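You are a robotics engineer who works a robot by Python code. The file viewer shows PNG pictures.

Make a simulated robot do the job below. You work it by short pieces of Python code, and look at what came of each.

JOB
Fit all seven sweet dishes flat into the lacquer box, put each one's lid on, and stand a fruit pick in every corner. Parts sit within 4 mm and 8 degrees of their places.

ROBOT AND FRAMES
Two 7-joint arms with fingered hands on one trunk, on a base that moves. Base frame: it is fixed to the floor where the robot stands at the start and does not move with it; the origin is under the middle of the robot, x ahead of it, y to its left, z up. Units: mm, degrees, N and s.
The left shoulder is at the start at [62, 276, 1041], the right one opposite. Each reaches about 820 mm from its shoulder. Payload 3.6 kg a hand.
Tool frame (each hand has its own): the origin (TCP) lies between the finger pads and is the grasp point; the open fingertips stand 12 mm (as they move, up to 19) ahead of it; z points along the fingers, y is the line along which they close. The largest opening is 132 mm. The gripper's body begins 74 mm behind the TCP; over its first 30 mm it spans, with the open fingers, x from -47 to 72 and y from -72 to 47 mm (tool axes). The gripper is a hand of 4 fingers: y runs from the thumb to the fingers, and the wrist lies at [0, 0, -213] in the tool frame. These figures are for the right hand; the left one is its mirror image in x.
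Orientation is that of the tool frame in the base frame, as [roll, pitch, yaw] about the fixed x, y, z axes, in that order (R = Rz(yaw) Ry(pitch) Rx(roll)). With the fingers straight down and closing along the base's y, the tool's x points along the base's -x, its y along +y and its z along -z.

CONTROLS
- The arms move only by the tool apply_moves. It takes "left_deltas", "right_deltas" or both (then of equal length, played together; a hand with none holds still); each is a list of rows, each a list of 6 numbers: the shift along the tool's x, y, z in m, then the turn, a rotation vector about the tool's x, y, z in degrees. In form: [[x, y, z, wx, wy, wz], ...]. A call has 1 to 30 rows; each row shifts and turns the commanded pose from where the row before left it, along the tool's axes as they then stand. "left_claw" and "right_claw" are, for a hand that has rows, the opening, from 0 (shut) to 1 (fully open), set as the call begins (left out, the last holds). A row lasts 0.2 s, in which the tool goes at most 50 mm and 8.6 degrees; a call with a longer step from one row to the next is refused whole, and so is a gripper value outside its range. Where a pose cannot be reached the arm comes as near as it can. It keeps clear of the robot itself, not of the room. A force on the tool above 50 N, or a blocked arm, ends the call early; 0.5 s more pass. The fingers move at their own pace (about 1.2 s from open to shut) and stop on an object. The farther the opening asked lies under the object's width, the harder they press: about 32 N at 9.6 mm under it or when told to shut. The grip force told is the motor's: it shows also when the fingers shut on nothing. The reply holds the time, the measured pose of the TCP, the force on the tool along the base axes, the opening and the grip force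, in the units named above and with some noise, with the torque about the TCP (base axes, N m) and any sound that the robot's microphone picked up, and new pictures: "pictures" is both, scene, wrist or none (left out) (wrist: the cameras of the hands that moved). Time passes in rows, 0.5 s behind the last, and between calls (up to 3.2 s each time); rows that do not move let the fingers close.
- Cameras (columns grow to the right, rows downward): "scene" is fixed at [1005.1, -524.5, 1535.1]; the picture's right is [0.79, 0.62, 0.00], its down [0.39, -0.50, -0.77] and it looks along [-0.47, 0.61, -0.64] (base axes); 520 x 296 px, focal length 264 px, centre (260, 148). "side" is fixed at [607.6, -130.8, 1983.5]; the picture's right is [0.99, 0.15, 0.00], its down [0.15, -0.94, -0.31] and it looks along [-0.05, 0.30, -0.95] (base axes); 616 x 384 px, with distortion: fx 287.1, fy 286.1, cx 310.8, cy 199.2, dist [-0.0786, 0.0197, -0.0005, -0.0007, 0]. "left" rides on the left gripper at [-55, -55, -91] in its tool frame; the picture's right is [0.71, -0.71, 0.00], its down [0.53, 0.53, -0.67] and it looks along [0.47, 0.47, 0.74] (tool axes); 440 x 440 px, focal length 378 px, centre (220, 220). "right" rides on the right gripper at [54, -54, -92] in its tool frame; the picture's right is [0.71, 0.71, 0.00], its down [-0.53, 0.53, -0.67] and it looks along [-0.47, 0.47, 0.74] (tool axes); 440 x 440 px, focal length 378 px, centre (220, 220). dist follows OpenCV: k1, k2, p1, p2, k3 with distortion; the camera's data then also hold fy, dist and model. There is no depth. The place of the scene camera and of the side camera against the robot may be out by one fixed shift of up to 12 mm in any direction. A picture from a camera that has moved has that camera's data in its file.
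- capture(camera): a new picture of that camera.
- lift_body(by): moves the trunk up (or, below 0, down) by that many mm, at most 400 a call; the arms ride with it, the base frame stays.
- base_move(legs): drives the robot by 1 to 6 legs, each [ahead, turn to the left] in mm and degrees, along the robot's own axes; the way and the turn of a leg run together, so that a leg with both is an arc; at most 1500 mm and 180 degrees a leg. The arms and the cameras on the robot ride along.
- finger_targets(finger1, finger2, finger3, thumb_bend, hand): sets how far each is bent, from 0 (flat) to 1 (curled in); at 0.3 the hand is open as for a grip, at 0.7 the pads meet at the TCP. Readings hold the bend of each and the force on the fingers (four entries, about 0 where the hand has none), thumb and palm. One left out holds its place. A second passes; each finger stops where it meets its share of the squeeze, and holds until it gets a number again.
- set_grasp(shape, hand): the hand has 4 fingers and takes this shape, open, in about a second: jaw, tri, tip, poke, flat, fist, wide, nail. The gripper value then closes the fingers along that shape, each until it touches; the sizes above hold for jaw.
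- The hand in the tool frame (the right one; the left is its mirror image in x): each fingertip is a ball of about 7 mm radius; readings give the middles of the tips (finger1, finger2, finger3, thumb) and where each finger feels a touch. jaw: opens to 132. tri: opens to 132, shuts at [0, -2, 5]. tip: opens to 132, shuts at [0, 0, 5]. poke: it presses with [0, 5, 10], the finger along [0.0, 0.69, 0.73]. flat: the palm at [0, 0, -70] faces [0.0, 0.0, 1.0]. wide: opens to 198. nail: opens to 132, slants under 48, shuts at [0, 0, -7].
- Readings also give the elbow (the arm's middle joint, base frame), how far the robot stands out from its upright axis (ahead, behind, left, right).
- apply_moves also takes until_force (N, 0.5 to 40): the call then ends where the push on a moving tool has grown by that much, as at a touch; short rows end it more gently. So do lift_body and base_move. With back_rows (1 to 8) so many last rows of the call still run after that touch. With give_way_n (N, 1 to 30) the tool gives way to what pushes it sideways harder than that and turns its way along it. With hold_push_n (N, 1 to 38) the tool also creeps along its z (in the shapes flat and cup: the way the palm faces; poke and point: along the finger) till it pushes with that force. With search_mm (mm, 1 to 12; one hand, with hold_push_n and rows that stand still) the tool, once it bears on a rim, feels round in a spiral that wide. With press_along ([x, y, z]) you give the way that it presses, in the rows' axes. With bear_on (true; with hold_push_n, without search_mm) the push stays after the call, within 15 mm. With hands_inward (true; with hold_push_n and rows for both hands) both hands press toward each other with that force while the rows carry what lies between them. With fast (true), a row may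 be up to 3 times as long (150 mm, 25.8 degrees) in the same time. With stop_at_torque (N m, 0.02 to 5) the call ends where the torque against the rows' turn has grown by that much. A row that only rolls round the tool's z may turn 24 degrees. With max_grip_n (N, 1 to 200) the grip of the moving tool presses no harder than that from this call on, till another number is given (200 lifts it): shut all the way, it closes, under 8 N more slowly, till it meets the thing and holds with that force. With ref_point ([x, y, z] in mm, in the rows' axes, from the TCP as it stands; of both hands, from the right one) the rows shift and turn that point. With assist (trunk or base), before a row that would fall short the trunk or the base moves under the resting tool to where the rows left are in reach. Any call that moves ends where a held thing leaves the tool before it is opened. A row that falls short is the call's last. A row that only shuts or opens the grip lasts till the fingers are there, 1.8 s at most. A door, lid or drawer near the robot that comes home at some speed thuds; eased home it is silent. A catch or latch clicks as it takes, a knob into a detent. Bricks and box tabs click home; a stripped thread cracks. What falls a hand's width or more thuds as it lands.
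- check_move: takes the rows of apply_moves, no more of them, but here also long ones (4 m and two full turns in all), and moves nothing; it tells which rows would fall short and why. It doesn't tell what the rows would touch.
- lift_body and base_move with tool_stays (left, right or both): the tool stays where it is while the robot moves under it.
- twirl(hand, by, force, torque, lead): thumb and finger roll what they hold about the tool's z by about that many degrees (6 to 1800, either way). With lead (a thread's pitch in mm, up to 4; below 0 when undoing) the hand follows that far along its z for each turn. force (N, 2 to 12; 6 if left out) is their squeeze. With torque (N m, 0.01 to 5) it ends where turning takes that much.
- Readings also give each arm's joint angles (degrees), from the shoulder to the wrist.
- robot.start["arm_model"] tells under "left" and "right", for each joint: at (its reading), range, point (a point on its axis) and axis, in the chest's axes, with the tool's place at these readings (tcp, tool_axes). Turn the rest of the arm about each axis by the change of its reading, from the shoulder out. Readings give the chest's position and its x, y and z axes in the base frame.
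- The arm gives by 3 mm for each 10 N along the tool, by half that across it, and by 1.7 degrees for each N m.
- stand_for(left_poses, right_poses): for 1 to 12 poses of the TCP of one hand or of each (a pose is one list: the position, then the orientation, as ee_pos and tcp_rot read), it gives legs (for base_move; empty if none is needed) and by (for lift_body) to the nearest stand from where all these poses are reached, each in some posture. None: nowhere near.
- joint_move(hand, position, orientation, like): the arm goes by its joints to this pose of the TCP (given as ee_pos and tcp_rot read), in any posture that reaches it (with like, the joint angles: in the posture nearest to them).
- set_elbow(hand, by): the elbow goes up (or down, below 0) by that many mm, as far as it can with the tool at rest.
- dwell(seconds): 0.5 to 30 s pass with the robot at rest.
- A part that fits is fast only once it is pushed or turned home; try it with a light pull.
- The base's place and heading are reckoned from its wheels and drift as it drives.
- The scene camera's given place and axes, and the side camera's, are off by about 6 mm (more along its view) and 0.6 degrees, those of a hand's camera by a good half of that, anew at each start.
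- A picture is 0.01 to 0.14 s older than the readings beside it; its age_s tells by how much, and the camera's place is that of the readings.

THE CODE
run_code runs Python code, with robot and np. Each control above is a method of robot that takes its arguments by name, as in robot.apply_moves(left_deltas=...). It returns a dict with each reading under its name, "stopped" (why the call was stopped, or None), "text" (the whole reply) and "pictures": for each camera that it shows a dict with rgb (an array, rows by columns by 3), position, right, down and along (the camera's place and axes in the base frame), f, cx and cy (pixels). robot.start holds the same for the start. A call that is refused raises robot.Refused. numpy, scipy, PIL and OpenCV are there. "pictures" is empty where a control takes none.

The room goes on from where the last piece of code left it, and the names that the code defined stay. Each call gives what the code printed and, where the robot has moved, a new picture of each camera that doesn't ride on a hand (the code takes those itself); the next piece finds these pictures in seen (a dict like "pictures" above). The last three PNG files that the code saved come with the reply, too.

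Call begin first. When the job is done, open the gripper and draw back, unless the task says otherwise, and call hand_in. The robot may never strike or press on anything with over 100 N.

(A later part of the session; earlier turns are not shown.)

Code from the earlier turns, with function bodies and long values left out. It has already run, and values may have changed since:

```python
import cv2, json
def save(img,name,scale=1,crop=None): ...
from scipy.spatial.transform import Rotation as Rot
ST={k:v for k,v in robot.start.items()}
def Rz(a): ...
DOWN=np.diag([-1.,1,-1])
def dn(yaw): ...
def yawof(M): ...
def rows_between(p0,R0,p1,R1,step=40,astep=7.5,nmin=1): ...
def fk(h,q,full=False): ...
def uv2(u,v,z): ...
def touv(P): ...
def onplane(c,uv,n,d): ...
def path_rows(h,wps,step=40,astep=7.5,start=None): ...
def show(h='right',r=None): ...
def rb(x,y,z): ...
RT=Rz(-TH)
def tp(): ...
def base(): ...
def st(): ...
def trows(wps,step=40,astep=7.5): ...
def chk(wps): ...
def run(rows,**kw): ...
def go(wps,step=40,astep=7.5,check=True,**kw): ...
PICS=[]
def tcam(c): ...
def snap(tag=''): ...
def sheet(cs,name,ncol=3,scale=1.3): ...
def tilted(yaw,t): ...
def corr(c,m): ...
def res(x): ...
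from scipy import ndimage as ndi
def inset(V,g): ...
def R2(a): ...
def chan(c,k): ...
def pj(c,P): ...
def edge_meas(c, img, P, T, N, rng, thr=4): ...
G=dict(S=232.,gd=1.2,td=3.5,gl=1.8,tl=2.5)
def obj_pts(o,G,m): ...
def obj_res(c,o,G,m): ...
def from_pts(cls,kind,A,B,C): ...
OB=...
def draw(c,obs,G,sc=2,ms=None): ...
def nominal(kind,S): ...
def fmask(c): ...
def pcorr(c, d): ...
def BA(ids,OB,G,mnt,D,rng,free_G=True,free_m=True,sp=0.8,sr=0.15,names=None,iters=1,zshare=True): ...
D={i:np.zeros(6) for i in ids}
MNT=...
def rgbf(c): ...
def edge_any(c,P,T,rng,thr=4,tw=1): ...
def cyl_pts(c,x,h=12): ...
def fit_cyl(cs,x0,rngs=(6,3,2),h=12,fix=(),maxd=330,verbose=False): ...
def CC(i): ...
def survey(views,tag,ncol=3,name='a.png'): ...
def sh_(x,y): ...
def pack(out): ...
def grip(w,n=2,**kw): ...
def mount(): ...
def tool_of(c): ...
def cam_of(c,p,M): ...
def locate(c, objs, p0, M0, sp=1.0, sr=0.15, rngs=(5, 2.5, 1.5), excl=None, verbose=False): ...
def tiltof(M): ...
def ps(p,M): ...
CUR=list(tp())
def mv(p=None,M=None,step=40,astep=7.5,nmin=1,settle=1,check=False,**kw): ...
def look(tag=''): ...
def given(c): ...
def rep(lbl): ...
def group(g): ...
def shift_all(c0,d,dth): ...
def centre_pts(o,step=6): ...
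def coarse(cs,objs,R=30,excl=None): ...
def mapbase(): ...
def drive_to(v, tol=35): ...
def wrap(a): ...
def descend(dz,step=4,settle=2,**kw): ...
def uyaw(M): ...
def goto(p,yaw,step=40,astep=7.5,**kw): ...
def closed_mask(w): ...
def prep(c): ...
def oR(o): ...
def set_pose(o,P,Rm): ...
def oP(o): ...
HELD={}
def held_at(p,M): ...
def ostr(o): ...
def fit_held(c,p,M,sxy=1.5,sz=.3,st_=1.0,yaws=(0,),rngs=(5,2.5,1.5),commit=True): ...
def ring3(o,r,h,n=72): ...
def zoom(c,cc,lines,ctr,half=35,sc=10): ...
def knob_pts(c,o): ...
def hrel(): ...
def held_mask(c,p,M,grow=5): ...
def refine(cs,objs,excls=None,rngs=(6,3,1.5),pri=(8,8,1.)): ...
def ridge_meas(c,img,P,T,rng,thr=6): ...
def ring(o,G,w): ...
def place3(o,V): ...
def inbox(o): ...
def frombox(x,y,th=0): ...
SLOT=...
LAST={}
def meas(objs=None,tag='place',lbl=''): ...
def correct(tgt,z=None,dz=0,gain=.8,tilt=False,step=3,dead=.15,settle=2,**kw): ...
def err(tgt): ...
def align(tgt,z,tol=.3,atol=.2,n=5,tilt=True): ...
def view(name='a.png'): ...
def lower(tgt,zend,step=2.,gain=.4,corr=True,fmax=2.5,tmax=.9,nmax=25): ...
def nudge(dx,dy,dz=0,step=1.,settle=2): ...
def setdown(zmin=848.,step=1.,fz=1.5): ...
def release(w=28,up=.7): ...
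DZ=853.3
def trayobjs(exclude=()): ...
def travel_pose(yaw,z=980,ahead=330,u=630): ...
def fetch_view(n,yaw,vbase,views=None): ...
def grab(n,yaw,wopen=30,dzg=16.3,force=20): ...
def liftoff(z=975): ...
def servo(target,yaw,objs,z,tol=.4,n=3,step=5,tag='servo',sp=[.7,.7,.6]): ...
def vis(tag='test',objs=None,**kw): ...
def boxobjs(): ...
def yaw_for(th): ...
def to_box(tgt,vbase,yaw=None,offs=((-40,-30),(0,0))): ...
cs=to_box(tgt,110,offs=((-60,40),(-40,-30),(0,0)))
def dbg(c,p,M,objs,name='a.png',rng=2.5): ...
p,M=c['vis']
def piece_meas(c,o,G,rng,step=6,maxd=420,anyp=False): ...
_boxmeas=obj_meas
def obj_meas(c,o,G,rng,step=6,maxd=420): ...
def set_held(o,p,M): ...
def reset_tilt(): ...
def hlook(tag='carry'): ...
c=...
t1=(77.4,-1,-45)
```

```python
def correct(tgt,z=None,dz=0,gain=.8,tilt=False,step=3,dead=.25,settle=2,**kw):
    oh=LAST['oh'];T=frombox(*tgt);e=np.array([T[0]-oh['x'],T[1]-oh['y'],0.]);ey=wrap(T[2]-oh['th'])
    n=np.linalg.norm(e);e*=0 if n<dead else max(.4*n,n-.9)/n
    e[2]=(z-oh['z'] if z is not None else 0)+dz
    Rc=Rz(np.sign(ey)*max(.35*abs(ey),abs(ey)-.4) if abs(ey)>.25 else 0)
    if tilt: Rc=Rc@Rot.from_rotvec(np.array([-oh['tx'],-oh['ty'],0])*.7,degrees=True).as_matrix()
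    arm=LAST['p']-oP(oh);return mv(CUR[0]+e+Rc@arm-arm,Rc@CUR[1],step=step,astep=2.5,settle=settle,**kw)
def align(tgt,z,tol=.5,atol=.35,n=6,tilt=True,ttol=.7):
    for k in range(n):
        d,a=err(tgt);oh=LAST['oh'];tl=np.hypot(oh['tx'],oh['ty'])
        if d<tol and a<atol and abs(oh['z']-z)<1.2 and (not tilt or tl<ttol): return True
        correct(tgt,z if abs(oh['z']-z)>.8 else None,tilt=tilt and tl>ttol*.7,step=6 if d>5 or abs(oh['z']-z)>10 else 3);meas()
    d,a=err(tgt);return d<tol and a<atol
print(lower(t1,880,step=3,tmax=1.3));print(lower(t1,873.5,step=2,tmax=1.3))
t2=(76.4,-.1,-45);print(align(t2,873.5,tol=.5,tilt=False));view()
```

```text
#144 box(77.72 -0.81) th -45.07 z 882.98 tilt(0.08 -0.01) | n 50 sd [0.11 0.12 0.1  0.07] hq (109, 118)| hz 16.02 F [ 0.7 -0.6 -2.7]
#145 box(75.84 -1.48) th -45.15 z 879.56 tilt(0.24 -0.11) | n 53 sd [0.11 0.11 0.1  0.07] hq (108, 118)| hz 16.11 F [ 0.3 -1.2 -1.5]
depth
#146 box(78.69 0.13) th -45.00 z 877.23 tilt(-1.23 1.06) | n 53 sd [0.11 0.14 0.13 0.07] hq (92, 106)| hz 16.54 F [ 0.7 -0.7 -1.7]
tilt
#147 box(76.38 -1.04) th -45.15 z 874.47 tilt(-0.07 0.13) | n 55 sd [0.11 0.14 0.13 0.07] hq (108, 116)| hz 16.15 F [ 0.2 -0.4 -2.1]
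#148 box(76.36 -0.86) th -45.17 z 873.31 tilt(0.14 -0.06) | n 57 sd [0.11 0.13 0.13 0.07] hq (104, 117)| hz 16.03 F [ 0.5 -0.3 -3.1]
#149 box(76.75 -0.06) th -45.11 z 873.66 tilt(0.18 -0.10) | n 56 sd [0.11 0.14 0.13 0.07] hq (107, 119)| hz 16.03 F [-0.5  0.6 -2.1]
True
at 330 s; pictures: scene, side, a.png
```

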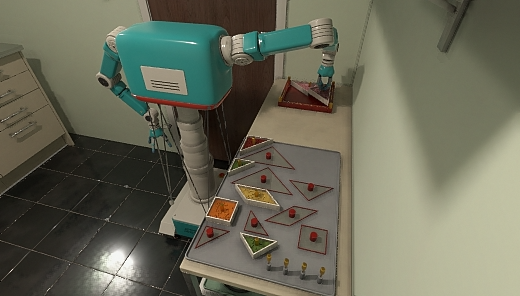

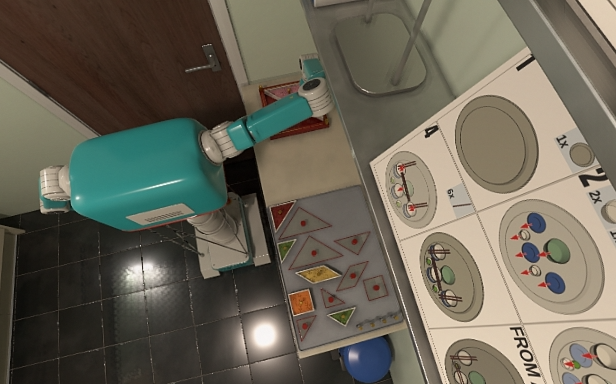

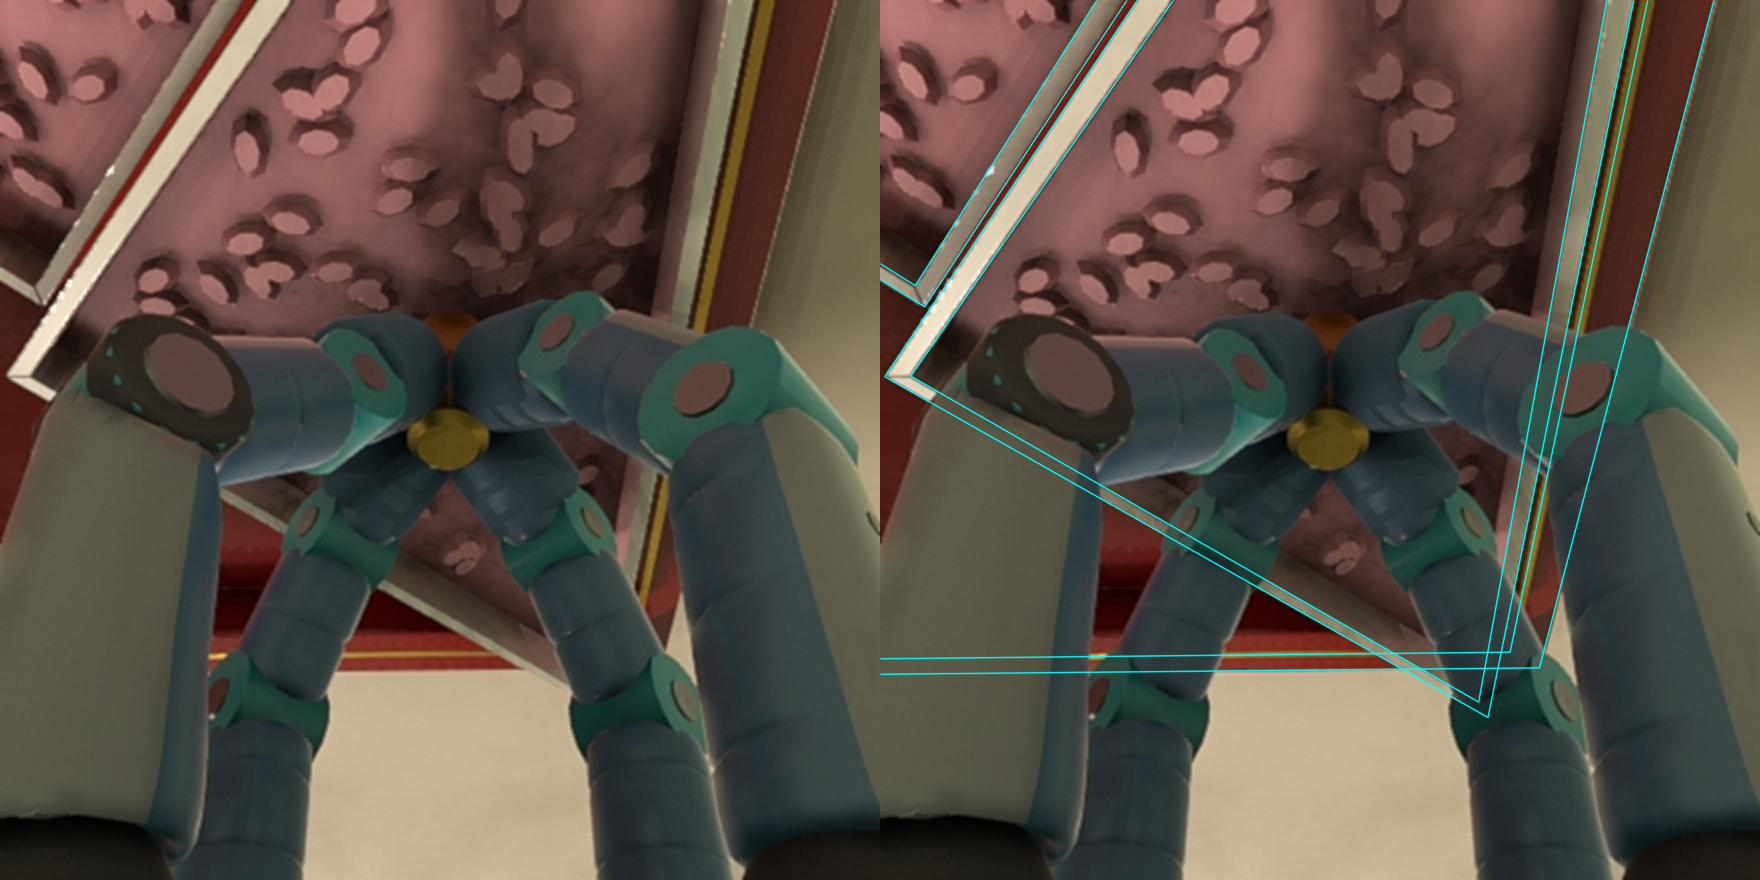

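```python
def hlook(tag='carry'):
    c=look(tag);p,M=given(c)
    cand=[fit_held(c,p,M,sz=.4,st_=.8,rngs=r,commit=False) for r in((2,1.5),(4,2,1.5))]
    sc=lambda a:a[1][0] if a[1] else 0
    oh,q,sd=max(cand,key=sc)
    if not q or q[0]<.65*q[1] or q[0]<25 or q[0]<.7*HELD.get('n',0):
        cand.append(fit_held(c,p,M,sz=.7,st_=2.5,yaws=(-3,0,3),rngs=(10,5,2,1.5),commit=False));oh,q,sd=max(cand,key=sc)
    set_held(oh,p,M);HELD['n']=q[0] if q else 0
    c['hq']=q;c['excl']=held_mask(c,p,M);return c
print(lower(t2,866,step=2,tmax=1.2));view()
```

```text
#150 box(76.10 -0.47) th -45.21 z 870.85 tilt(0.26 -0.08) | n 82 sd [0.1  0.12 0.13 0.06] hq (106, 117)| hz 16.01 F [-0.3  0.3 -2.3]
#151 box(76.24 0.46) th -45.10 z 868.91 tilt(0.33 -0.25) | n 84 sd [0.1  0.12 0.13 0.06] hq (112, 118)| hz 15.93 F [-1.   0.5 -2.5]
#152 box(75.85 0.87) th -45.28 z 866.90 tilt(0.12 -0.27) | n 74 sd [0.09 0.13 0.13 0.06] hq (111, 118)| hz 15.95 F [ 0.5 -0.  -2.5]
#153 box(76.51 0.01) th -44.68 z 865.58 tilt(0.08 -0.16) | n 88 sd [0.09 0.12 0.13 0.06] hq (109, 117)| hz 15.97 F [-0.2 -0.5 -1.8]
depth
at 336 s; pictures: scene, side, a.png
```

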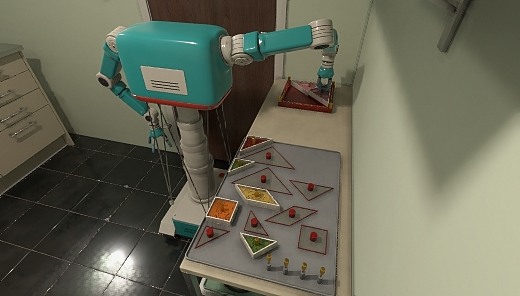

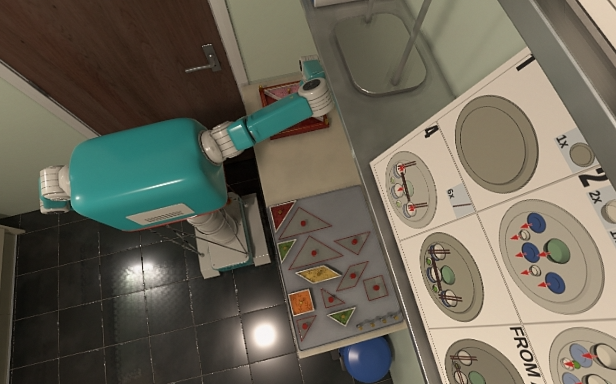

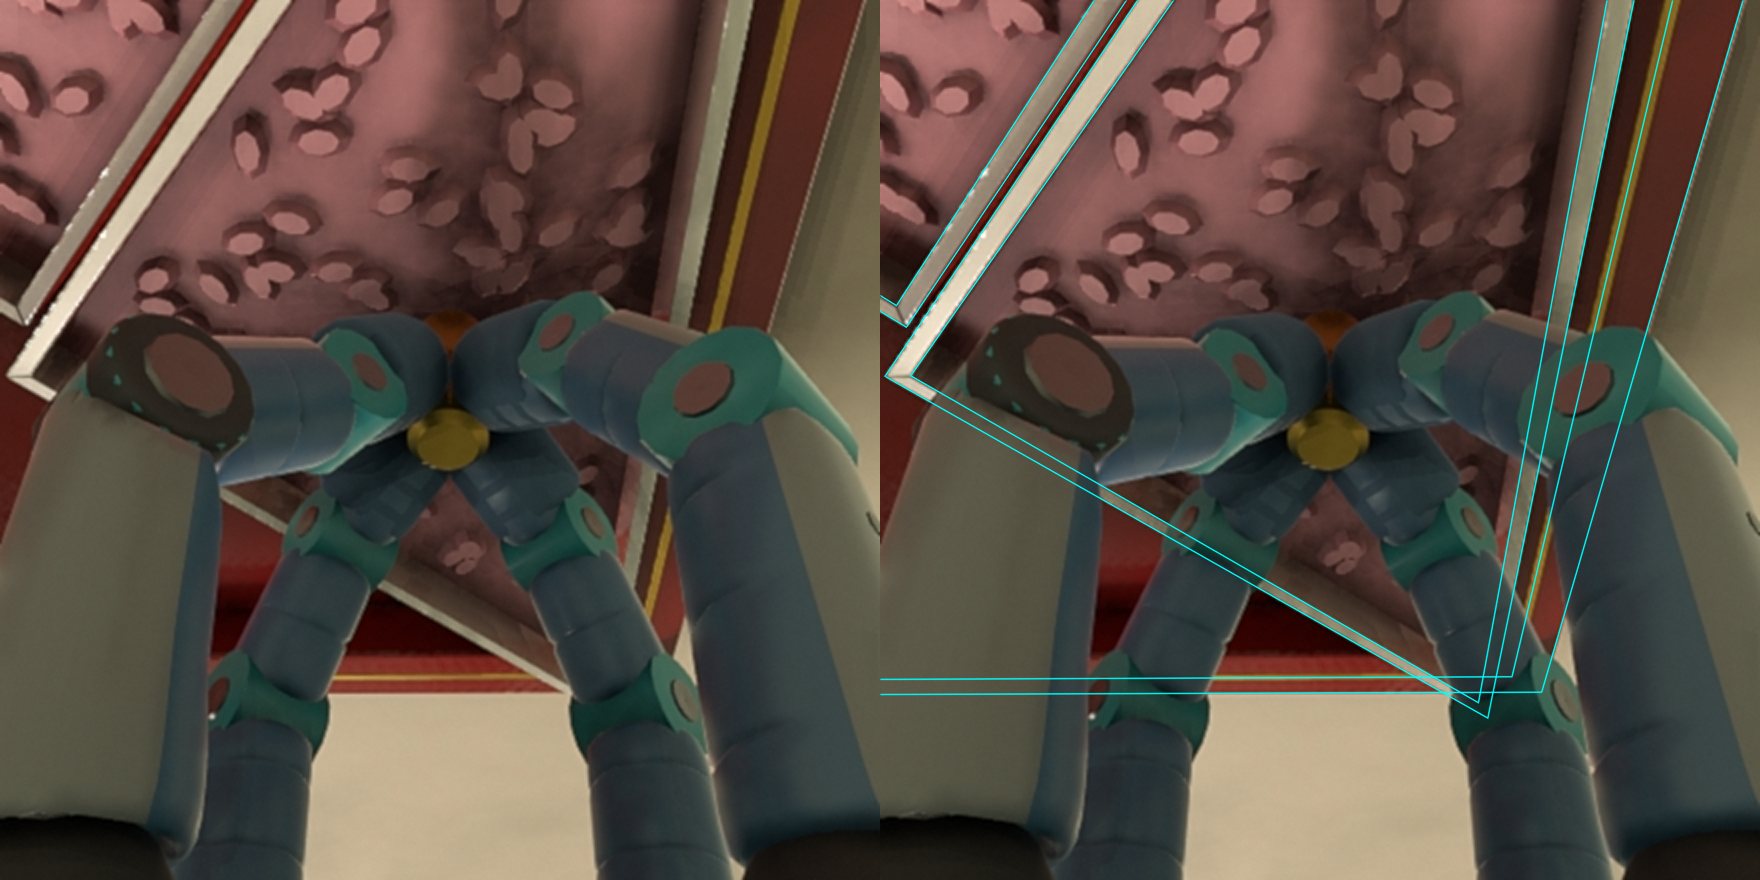

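```python
def setdown(tgt=None,zmin=850.,step=1.,fz=1.3):
    for k in range(14):
        if tgt is not None and LAST['oh']['z']>zmin+4.3: correct(tgt,dz=-step,step=1.,settle=3)
        else: descend(step,step=1.,settle=3)
        oh=meas();F=RT@ST['right_contact_force']
        if F[2]>fz or oh['z']<zmin: break
def boxsurvey(views,names=None,free_z=False):
    b=OB['box'];cs=[]
    for dx,dy,y in views:
        goto([b['x']+dx,b['y']+dy,990],y);cs.append(look('box'))
    refine(cs,boxobjs())
    ii=[c['id'] for c in cs];nm=[o['name'] for o in boxobjs()];tb={k:dict(OB[k]) for k in nm};Gt=dict(G)
    import io,contextlib
    with contextlib.redirect_stdout(io.StringIO()):
        for rng in(4,2): BA(ii,tb,Gt,MNT,D,rng,names=nm,free_m=False,free_G=False,sp=.55,sr=.07,zshare=False)
    z0=tb['box']['z']-844.35
    for k in nm:
        zz=tb[k]['z']-z0
        tb[k]['z']=OB[k]['z'];OB[k].update(tb[k])
        if k!='box': tb[k]['zz']=zz
    for k in nm:
        if k!='box': print(k,inbox(OB[k]).round(2),'z %.2f'%tb[k]['zz'])
    sheet([draw(CC(i),boxobjs(),G) for i in ii],'a.png',len(ii),2/len(ii));return cs
def finish(n,z=None,w=28):
    o=held_at(LAST['p'],LAST['M']);release(w)
    o.update(grp='box',tx=0,ty=0,z=z or DZ,held=False);OB[n]=o
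    descend(-25,step=5,settle=0);mv([CUR[0][0],CUR[0][1],985],step=25);grip(132,4)
print(lower((77,.3,-45),855.5,step=3,tmax=1.2))
t3=(77.8,1.0,-45);print(align(t3,855,tol=.4,tilt=False,n=4));setdown(t3)
```

```text
#154 box(76.25 -0.18) th -45.15 z 862.16 tilt(-0.25 -0.57) | n 85 sd [0.09 0.12 0.13 0.06] hq (113, 118)| hz 15.97 F [ 0.4 -0.8 -2.8]
#155 box(77.45 0.25) th -45.01 z 859.59 tilt(-0.18 -0.62) | n 87 sd [0.09 0.11 0.12 0.05] hq (110, 116)| hz 15.96 F [-0.1  0.5 -2.7]
#156 box(76.39 -0.42) th -45.20 z 856.76 tilt(-0.30 -0.71) | n 84 sd [0.09 0.11 0.12 0.05] hq (110, 117)| hz 15.96 F [-0.4  0.2 -2.4]
#157 box(76.55 0.01) th -45.21 z 855.43 tilt(0.01 -0.78) | n 83 sd [0.09 0.11 0.12 0.06] hq (111, 117)| hz 16.03 F [ 0.3  0.5 -1.7]
depth
#158 box(76.43 0.19) th -45.18 z 855.66 tilt(0.70 -0.31) | n 83 sd [0.09 0.11 0.12 0.06] hq (144, 154)| hz 15.83 F [ 0.  -0.4 -1.7]
#159 box(77.86 1.86) th -44.95 z 855.65 tilt(0.50 -0.12) | n 82 sd [0.09 0.11 0.13 0.06] hq (131, 153)| hz 15.75 F [ 0.7  0.  -1.4]
#160 box(77.89 1.88) th -44.90 z 855.70 tilt(0.49 -0.07) | n 82 sd [0.09 0.11 0.13 0.05] hq (132, 151)| hz 15.73 F [-0.   0.7 -1.6]
#161 box(77.47 1.24) th -45.12 z 856.11 tilt(0.57 -0.24) | n 85 sd [0.09 0.11 0.13 0.06] hq (133, 154)| hz 15.75 F [-0.1 -0.3 -1.5]
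False
#162 box(77.84 0.61) th -44.91 z 855.71 tilt(0.27 -0.41) | n 84 sd [0.09 0.11 0.12 0.05] hq (114, 116)| hz 15.82 F [-0.3  0.5 -1.8]
#163 box(77.87 1.09) th -44.92 z 854.44 tilt(0.32 -0.11) | n 82 sd [0.09 0.11 0.12 0.05] hq (112, 117)| hz 15.91 F [-0.5  0.2 -1.8]
#164 box(77.94 0.32) th -44.88 z 853.40 tilt(0.02 -0.16) | n 79 sd [0.09 0.11 0.12 0.06] hq (115, 117)| hz 15.83 F [-0.1 -0.2 -1.9]
#165 box(77.98 0.46) th -44.89 z 853.24 tilt(-0.06 -0.05) | n 79 sd [0.09 0.11 0.12 0.06] hq (113, 116)| hz 15.69 F [0.6 0.2 0.6]
#166 box(77.98 0.66) th -44.92 z 853.19 tilt(-0.10 0.02) | n 79 sd [0.09 0.11 0.12 0.06] hq (114, 118)| hz 15.57 F [ 0.1 -2.   2.6]
at 353 s; pictures: scene, side
```

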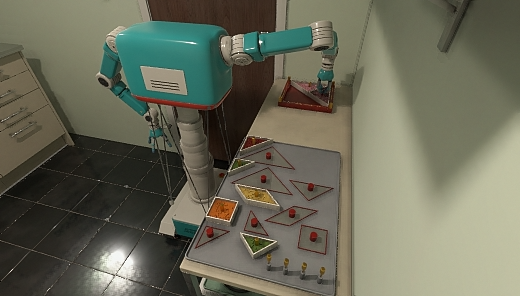

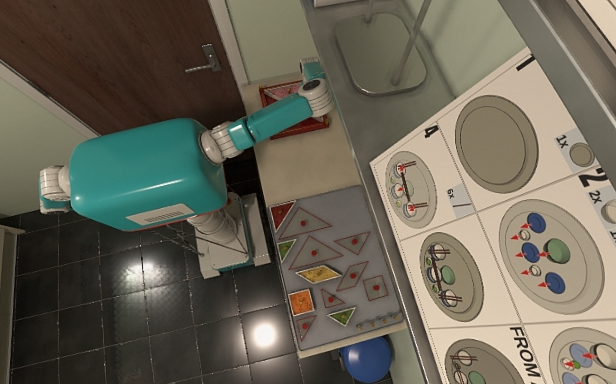

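```python
finish('P1')
boxsurvey([(-10,0,-45),(0,-20,20)])
cs=fetch_view('Dm',-91,-400,views=(0,60))
c1,p,M=grab('Dm',-91)
save(np.hstack([draw(cam_of(cs[0],*cs[0]['vis']),trayobjs()+[OB['Dm']],G),draw(cam_of(c1,p,M),[held_at(p,M)],G)]),'b.png')
```

```text
released 28.3 [0.1, 0.1, 0.1, 0.0, 0.1, 0.0] [ 0.2  0.5 -0.2]
refine [0.29 0.42 0.08] sd [0.4  0.4  0.06] pts [(406, 428), (406, 406)] max corr [0.06 0.28 0.87 0.06 0.01 0.04]
P1 [ 77.7    0.18 -45.06] z 853.46
P2 [-0.37 78.   44.98] z 853.34
base [  74.5 -386.    89.4] map [  77.3 -388.9   89.9]
coarse [-0.5  2.5] 0 score 6183 next 2051
refine [ 0.59 -0.65  0.03] sd [0.4  0.4  0.05] pts [(336, 351), (222, 222)] max corr [1.08 0.7  0.79 0.05 0.14 0.03]
  servo 171 [460.48 -42.23 893.38] yaw -90.95 tilt [-0.39  0.19] err [0.02 0.18 0.98] n 175 [0.06 0.06 0.14]
  servo 172 [460.73 -43.31 867.05] yaw -90.95 tilt [-0.41  0.22] err [ 0.77  1.44 -0.69] n 139 [0.06 0.06 0.13]
  servo 173 [460.86 -42.87 866.45] yaw -90.96 tilt [-0.39  0.18] err [ 0.64  0.99 -0.09] n 137 [0.06 0.06 0.13]
  servo 174 [460.91 -42.05 867.16] yaw -90.95 tilt [-0.39  0.21] err [ 0.59  0.18 -0.8 ] n 141 [0.06 0.06 0.13]
t 387.5 p [461.7 -41.2 867. ] yaw -91.0 tilt [-0.4  0.3] F [ 0.1 -0.   1.3] w 29.5 g 0.0 q [ 41  85 -54 124  81 -77 139] elb [ 650. -248. 1152.] stop None
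grip 17.5 [15.5, 12.8, 13.7, 0.0, 14.6, 0.0] [[10.2, 0.1, 1.7], [0.0, 8.7, 2.0], [-9.2, -0.6, 1.7], [0.2, -10.7, 3.1]]
(459.97 -41.62 850.77) th -91.26 tilt(-0.59 -0.92) (np.int64(70), 74, np.float64(0.08)) (-0.53 -0.89 -16.39) th -0.31 tilt(1.13 -0.19)
at 390 s; pictures: scene, side, a.png, b.png
```

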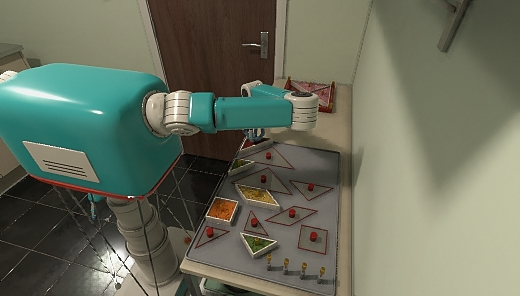

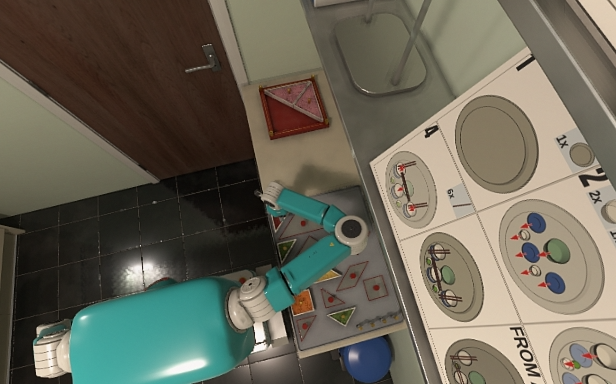

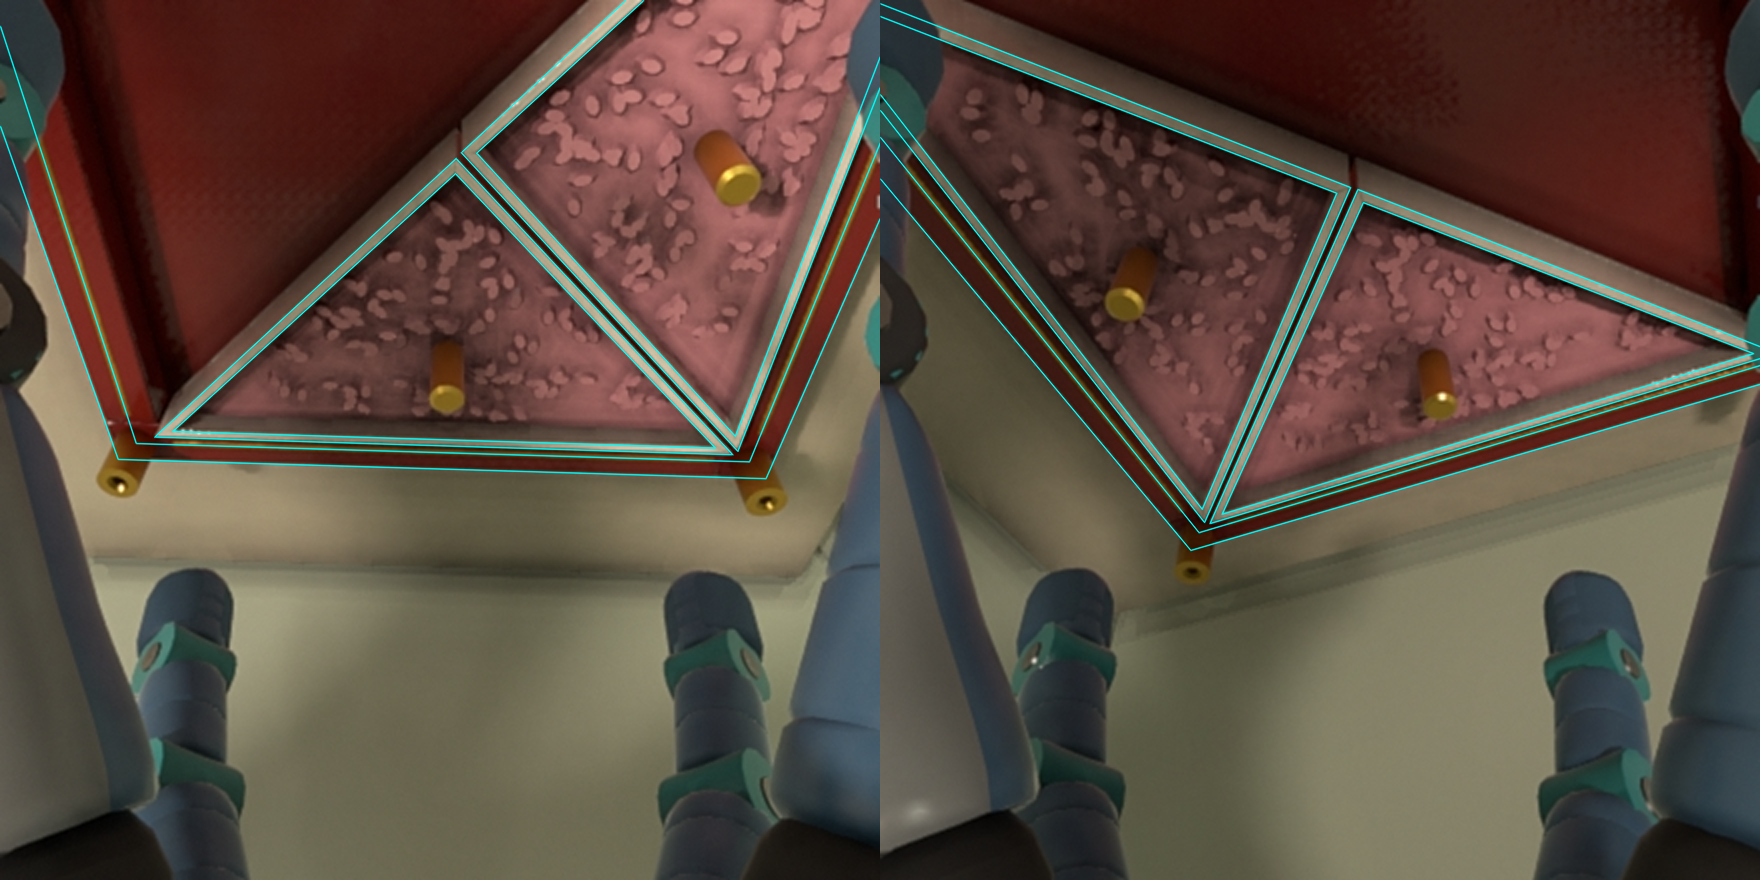

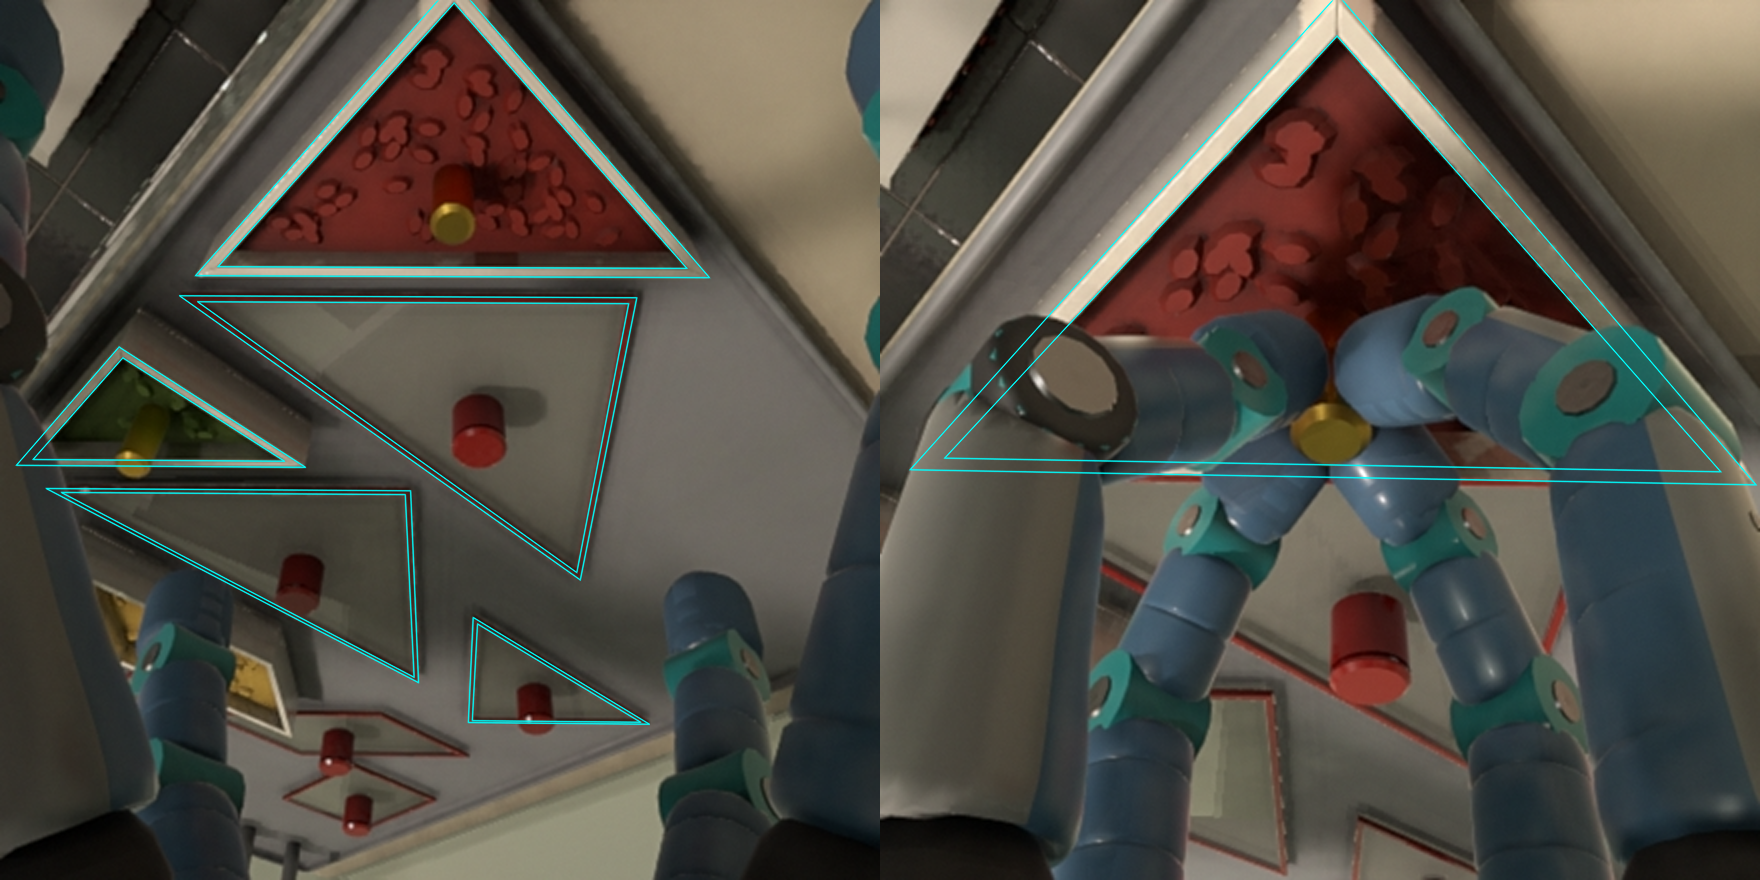

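```python
def bottom_probe(c,cc,o,Hs=np.arange(21,29,.1)):
    Vo=place3(o,ring(o,G,0));n=len(Vo);up=oR(o)[:,2];img=rgbf(c)
    for k in range(n):
        E=Vo[(k+1)%n]-Vo[k];L=np.linalg.norm(E);E/=L;d=(cc['position']-Vo[k])@np.cross(E,up)
        if d<12: continue
        P=Vo[k]+np.linspace(.1,.9,30)[:,None]*E*L;q=pj(cc,(P[:,None]-up*Hs[None,:,None]).reshape(-1,3)).reshape(30,len(Hs),2)
        ok=(q.min((1,2))>2)&(q.max((1,2))<437);qi=np.clip(q.round().astype(int),0,439);ok&=~c['mask'][qi[...,1],qi[...,0]].any(1)
        if ok.sum()<5: continue
        pr=np.stack([ndi.map_coordinates(img[...,ch],[q[ok,:,1],q[ok,:,0]],order=1).mean(0) for ch in range(3)],1);g=np.linalg.norm(np.gradient(ndi.gaussian_filter1d(pr,3,axis=0,mode='nearest'),axis=0),axis=1)
        print(c['id'],o['name'],k,'d %.0f'%d,'H %.1f'%Hs[g.argmax()],'g %.1f'%(g.max()*10))
for i in(167,168):
    for n in('P1','P2'): bottom_probe(PICS[i],cam_of(PICS[i],*PICS[i]['vis']),OB[n])
for i in(169,171,174): bottom_probe(PICS[i],cam_of(PICS[i],*PICS[i]['vis']),OB['Dm']);bottom_probe(PICS[i],cam_of(PICS[i],*PICS[i]['vis']),OB['Ds1'])
c=liftoff();p,M=given(c);bottom_probe(c,cam_of(c,p,M),held_at(p,M));save(draw(cam_of(c,p,M),[held_at(p,M)],G),'a.png')
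```

```text
167 P1 0 d 65 H 28.4 g 4.8
167 P1 2 d 57 H 21.6 g 4.6
167 P2 2 d 64 H 28.5 g 5.2
168 P1 0 d 86 H 28.4 g 13.3
168 P2 0 d 45 H 21.9 g 20.7
168 P2 2 d 86 H 28.4 g 18.4
169 Dm 0 d 30 H 24.2 g 4.6
169 Dm 2 d 28 H 27.3 g 7.3
169 Ds1 0 d 27 H 26.6 g 5.2
169 Ds1 2 d 184 H 25.0 g 12.1
171 Dm 0 d 16 H 22.6 g 7.0
171 Dm 2 d 15 H 25.2 g 9.6
171 Ds1 2 d 171 H 23.6 g 18.3
174 Dm 0 d 16 H 21.8 g 8.7
174 Dm 2 d 15 H 25.4 g 12.1
lifted (-0.40 -0.74 -16.25) th -0.23 tilt(2.03 -0.92) (np.int64(72), 75, np.float64(0.09)) [-1.   0.5 -1.2]
up (-0.47 -0.66 -16.43) th -0.22 tilt(1.47 -0.84) (np.int64(71), 75, np.float64(0.07)) [-0.1 -0.8 -1. ]
177 Dm 0 d 13 H 23.3 g 14.3
177 Dm 2 d 13 H 25.8 g 7.9
at 395 s; pictures: scene, side, a.png
```

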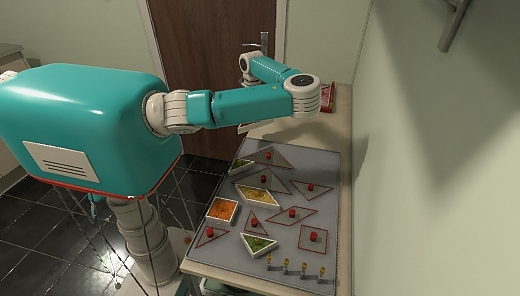

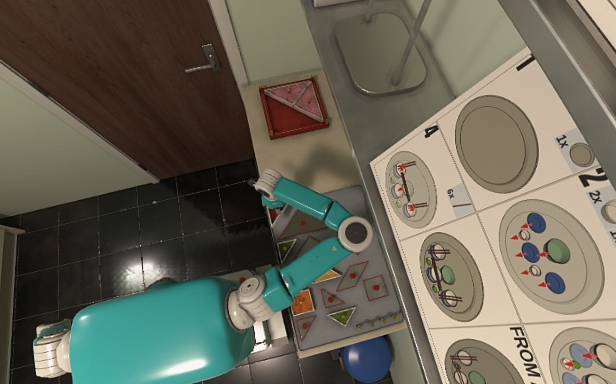

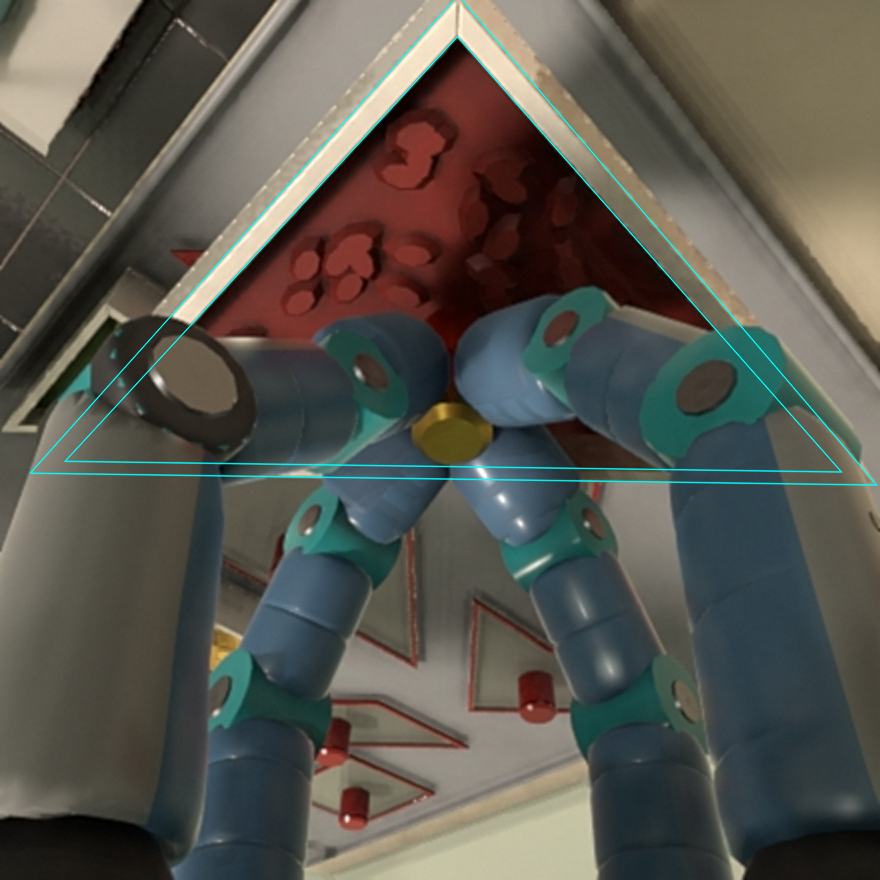

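```python
def sync(c):
    p,M=given(c);CUR[:]=p,M
sync(c)
tgt=SLOT['M'];cs=to_box(tgt,30,offs=((30,30),(0,0)))
meas();t1=(tgt[0]+4,tgt[1]+4,0);print(align(t1,900,tol=1.5,atol=.7,ttol=1.2));print(align(t1,876,tol=1.,atol=.6,ttol=1.2));view()
```

```text
turned (-0.56 -0.58 -16.47) th -0.24 tilt(0.93 -0.69) (np.int64(66), 74, np.float64(0.06))
t 401.7 p [631.  -65.4 974.4] yaw -1.3 tilt [-0.1 -0.1] F [-1.2 -0.2 -0.2] w 17.4 g 19.7 q [ 37 113 -49 109 108 -72  11] elb [ 649. -344. 1270.] stop None
base [84.8 34.9 88.7] map [84.2 30.3 89.1]
(-0.50 -0.62 -16.52) th -0.59 tilt(0.66 -0.47) (np.int64(70), 75, np.float64(0.06))
coarse [0. 0.] 0 score 3562 next 1581
refine [ 0.27  0.61 -0.28] sd [0.4  0.4  0.06] pts [(150, 150), (280, 280)] max corr [0.13 0.37 0.5  0.03 0.01 0.02]
t 408.2 p [557.3 362.5 943.7] yaw -1.4 tilt [-0.2  0. ] F [ 0.5  1.1 -0.7] w 17.7 g 19.6 q [ 38 103 -46 120  98 -75  30] elb [ 667.  105. 1230.] stop None
#181 box(-80.39 -78.96) th -0.35 z 927.87 tilt(0.52 -0.60) | n 281 sd [0.1  0.1  0.22 0.02] hq (71, 75)| hz 16.52 F [ 0.5  1.1 -0.7]
#182 box(-73.90 -73.43) th 0.13 z 899.80 tilt(0.73 -0.77) | n 271 sd [0.08 0.07 0.18 0.02] hq (72, 75)| hz 16.38 F [ 0.2 -0.7 -0.9]
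True
#183 box(-72.47 -73.74) th -0.09 z 875.68 tilt(0.52 0.10) | n 255 sd [0.06 0.05 0.15 0.02] hq (71, 75)| hz 16.46 F [ 0.5  0.9 -1.4]
True
at 412 s; pictures: scene, side, b.png, a.png
```

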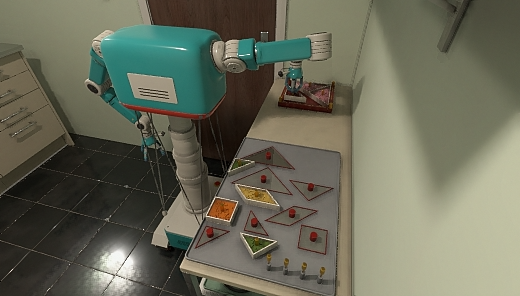

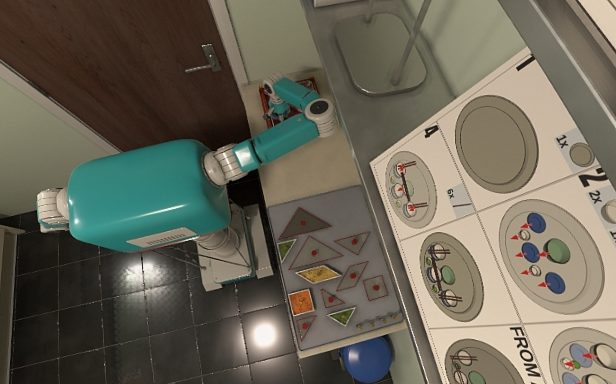

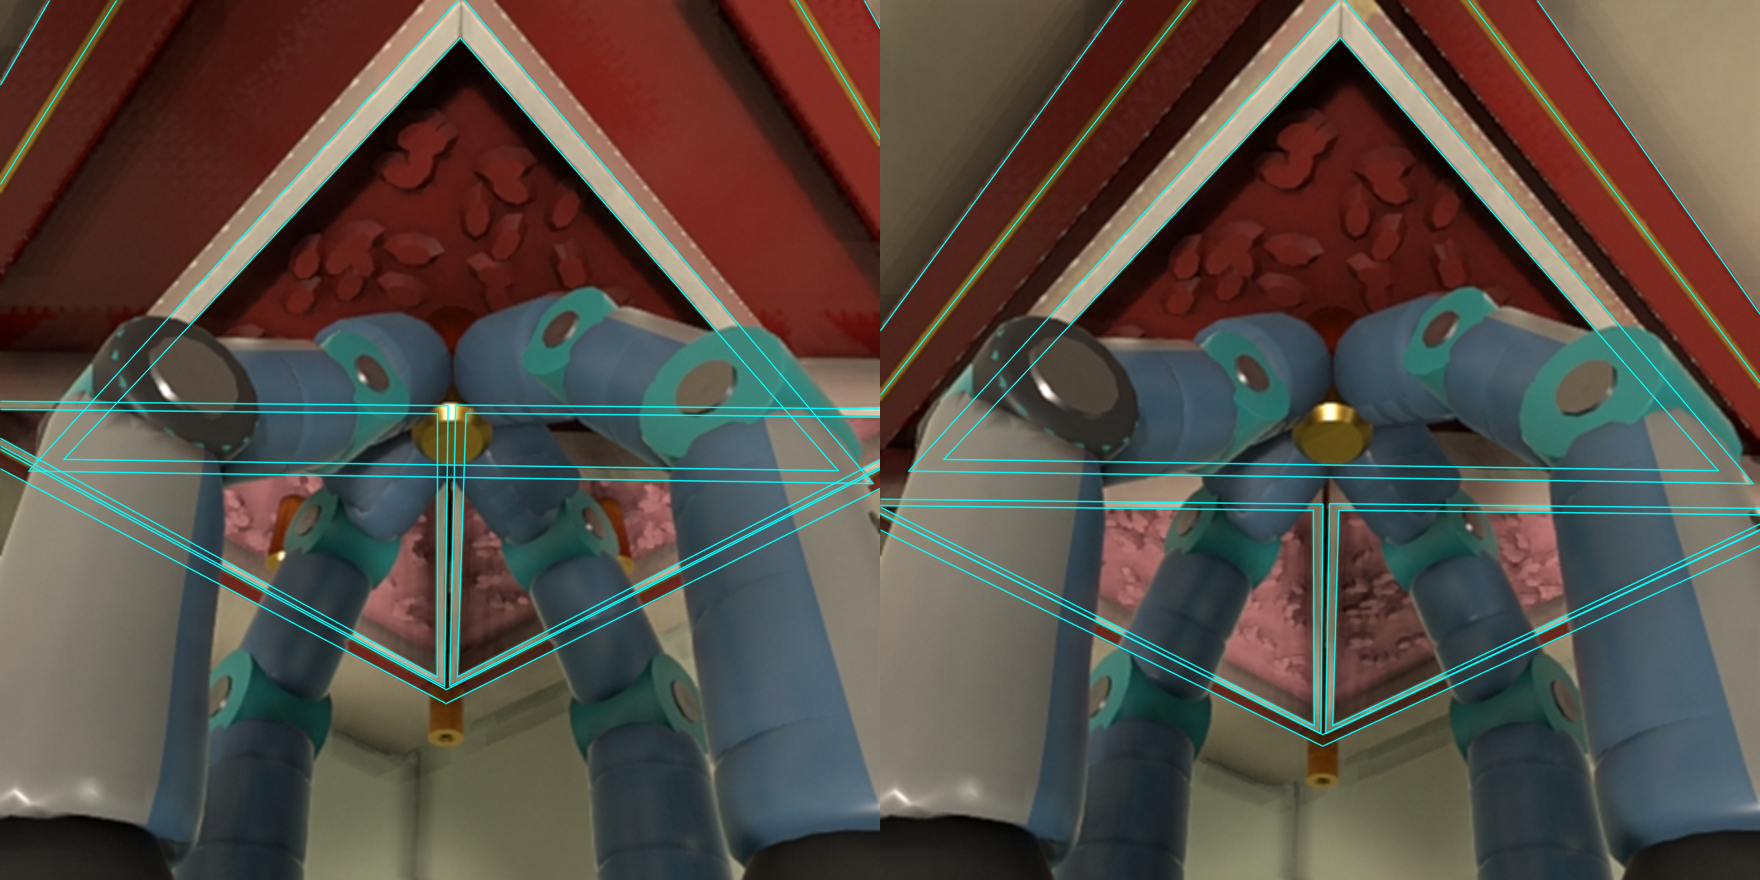

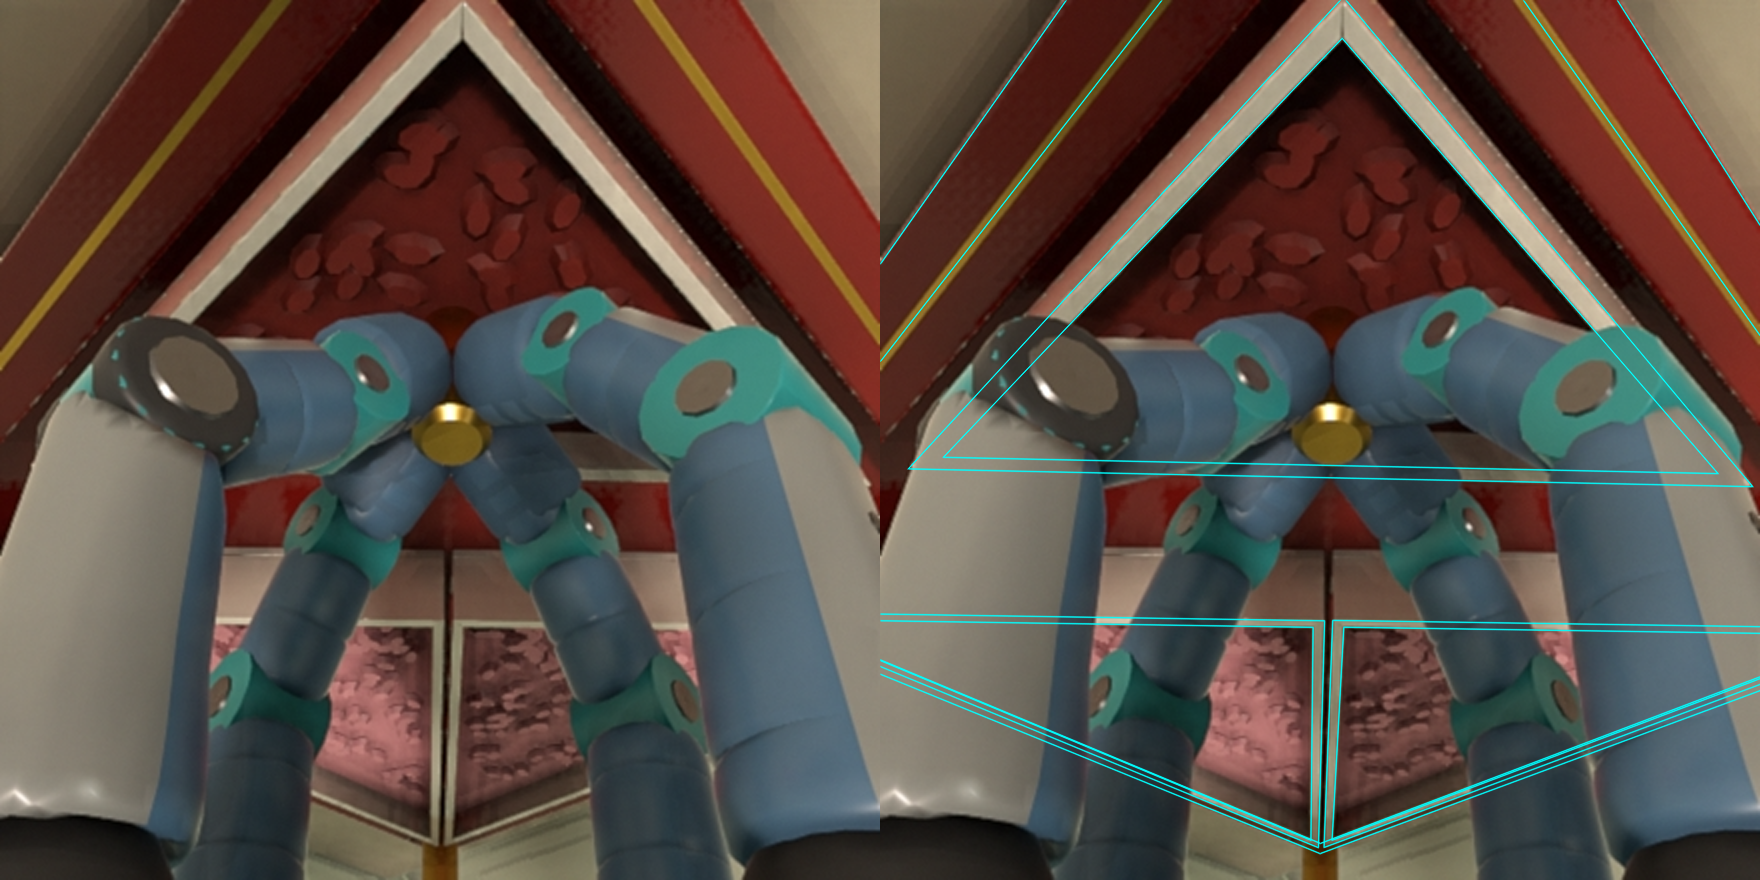

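```python
r=lower(t1,855.5,step=4,tmax=1.8);print(r)
if r=='depth':
    t3=(-77.8,-77.8,0);print(align(t3,855,tol=.5,atol=.4,tilt=False,n=5));setdown(t3)
```

```text
#184 box(-72.83 -73.61) th -0.25 z 871.79 tilt(0.83 0.26) | n 251 sd [0.06 0.05 0.18 0.02] hq (69, 74)| hz 16.40 F [ 0.5 -0.1 -0.5]
#185 box(-71.67 -73.14) th -0.08 z 868.80 tilt(0.98 -0.03) | n 243 sd [0.06 0.05 0.16 0.02] hq (71, 75)| hz 16.34 F [-0.3 -0.3 -0.7]
#186 box(-72.23 -72.88) th -0.30 z 864.68 tilt(0.98 -0.17) | n 240 sd [0.05 0.05 0.15 0.02] hq (70, 75)| hz 16.27 F [ 0.2  0.4 -0.6]
#187 box(-73.62 -73.76) th -0.47 z 860.73 tilt(0.81 -0.22) | n 204 sd [0.05 0.04 0.19 0.02] hq (71, 74)| hz 16.25 F [-0.5  0.2 -0.8]
#188 box(-72.93 -72.60) th -0.51 z 856.92 tilt(0.94 -0.20) | n 180 sd [0.05 0.04 0.15 0.02] hq (68, 73)| hz 16.24 F [-0.5 -0.3 -1.5]
#189 box(-73.88 -72.36) th -0.52 z 855.96 tilt(0.89 -0.16) | n 177 sd [0.04 0.04 0.14 0.02] hq (68, 73)| hz 16.23 F [-0.   0.4 -1.5]
depth
#190 box(-75.61 -76.62) th -0.01 z 854.81 tilt(0.96 0.05) | n 178 sd [0.04 0.03 0.14 0.02] hq (66, 72)| hz 16.23 F [ 0.5  0.2 -1.4]
#191 box(-77.64 -78.21) th 0.02 z 854.84 tilt(1.07 0.11) | n 181 sd [0.04 0.03 0.15 0.02] hq (67, 72)| hz 16.22 F [-0.3  0.6 -1. ]
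True
#192 box(-77.44 -77.97) th 0.06 z 853.21 tilt(0.41 -0.04) | n 176 sd [0.04 0.03 0.14 0.02] hq (71, 74)| hz 16.35 F [-0.7 -0.  -0.6]
#193 box(-77.38 -78.01) th 0.08 z 853.12 tilt(0.47 -0.07) | n 176 sd [0.04 0.03 0.14 0.02] hq (68, 74)| hz 16.33 F [-0.2  0.8  0.7]
#194 box(-77.52 -77.88) th 0.06 z 853.04 tilt(0.46 -0.36) | n 173 sd [0.04 0.03 0.14 0.02] hq (66, 74)| hz 16.16 F [ 0.8 -1.1  4. ]
at 429 s; pictures: scene, side
```

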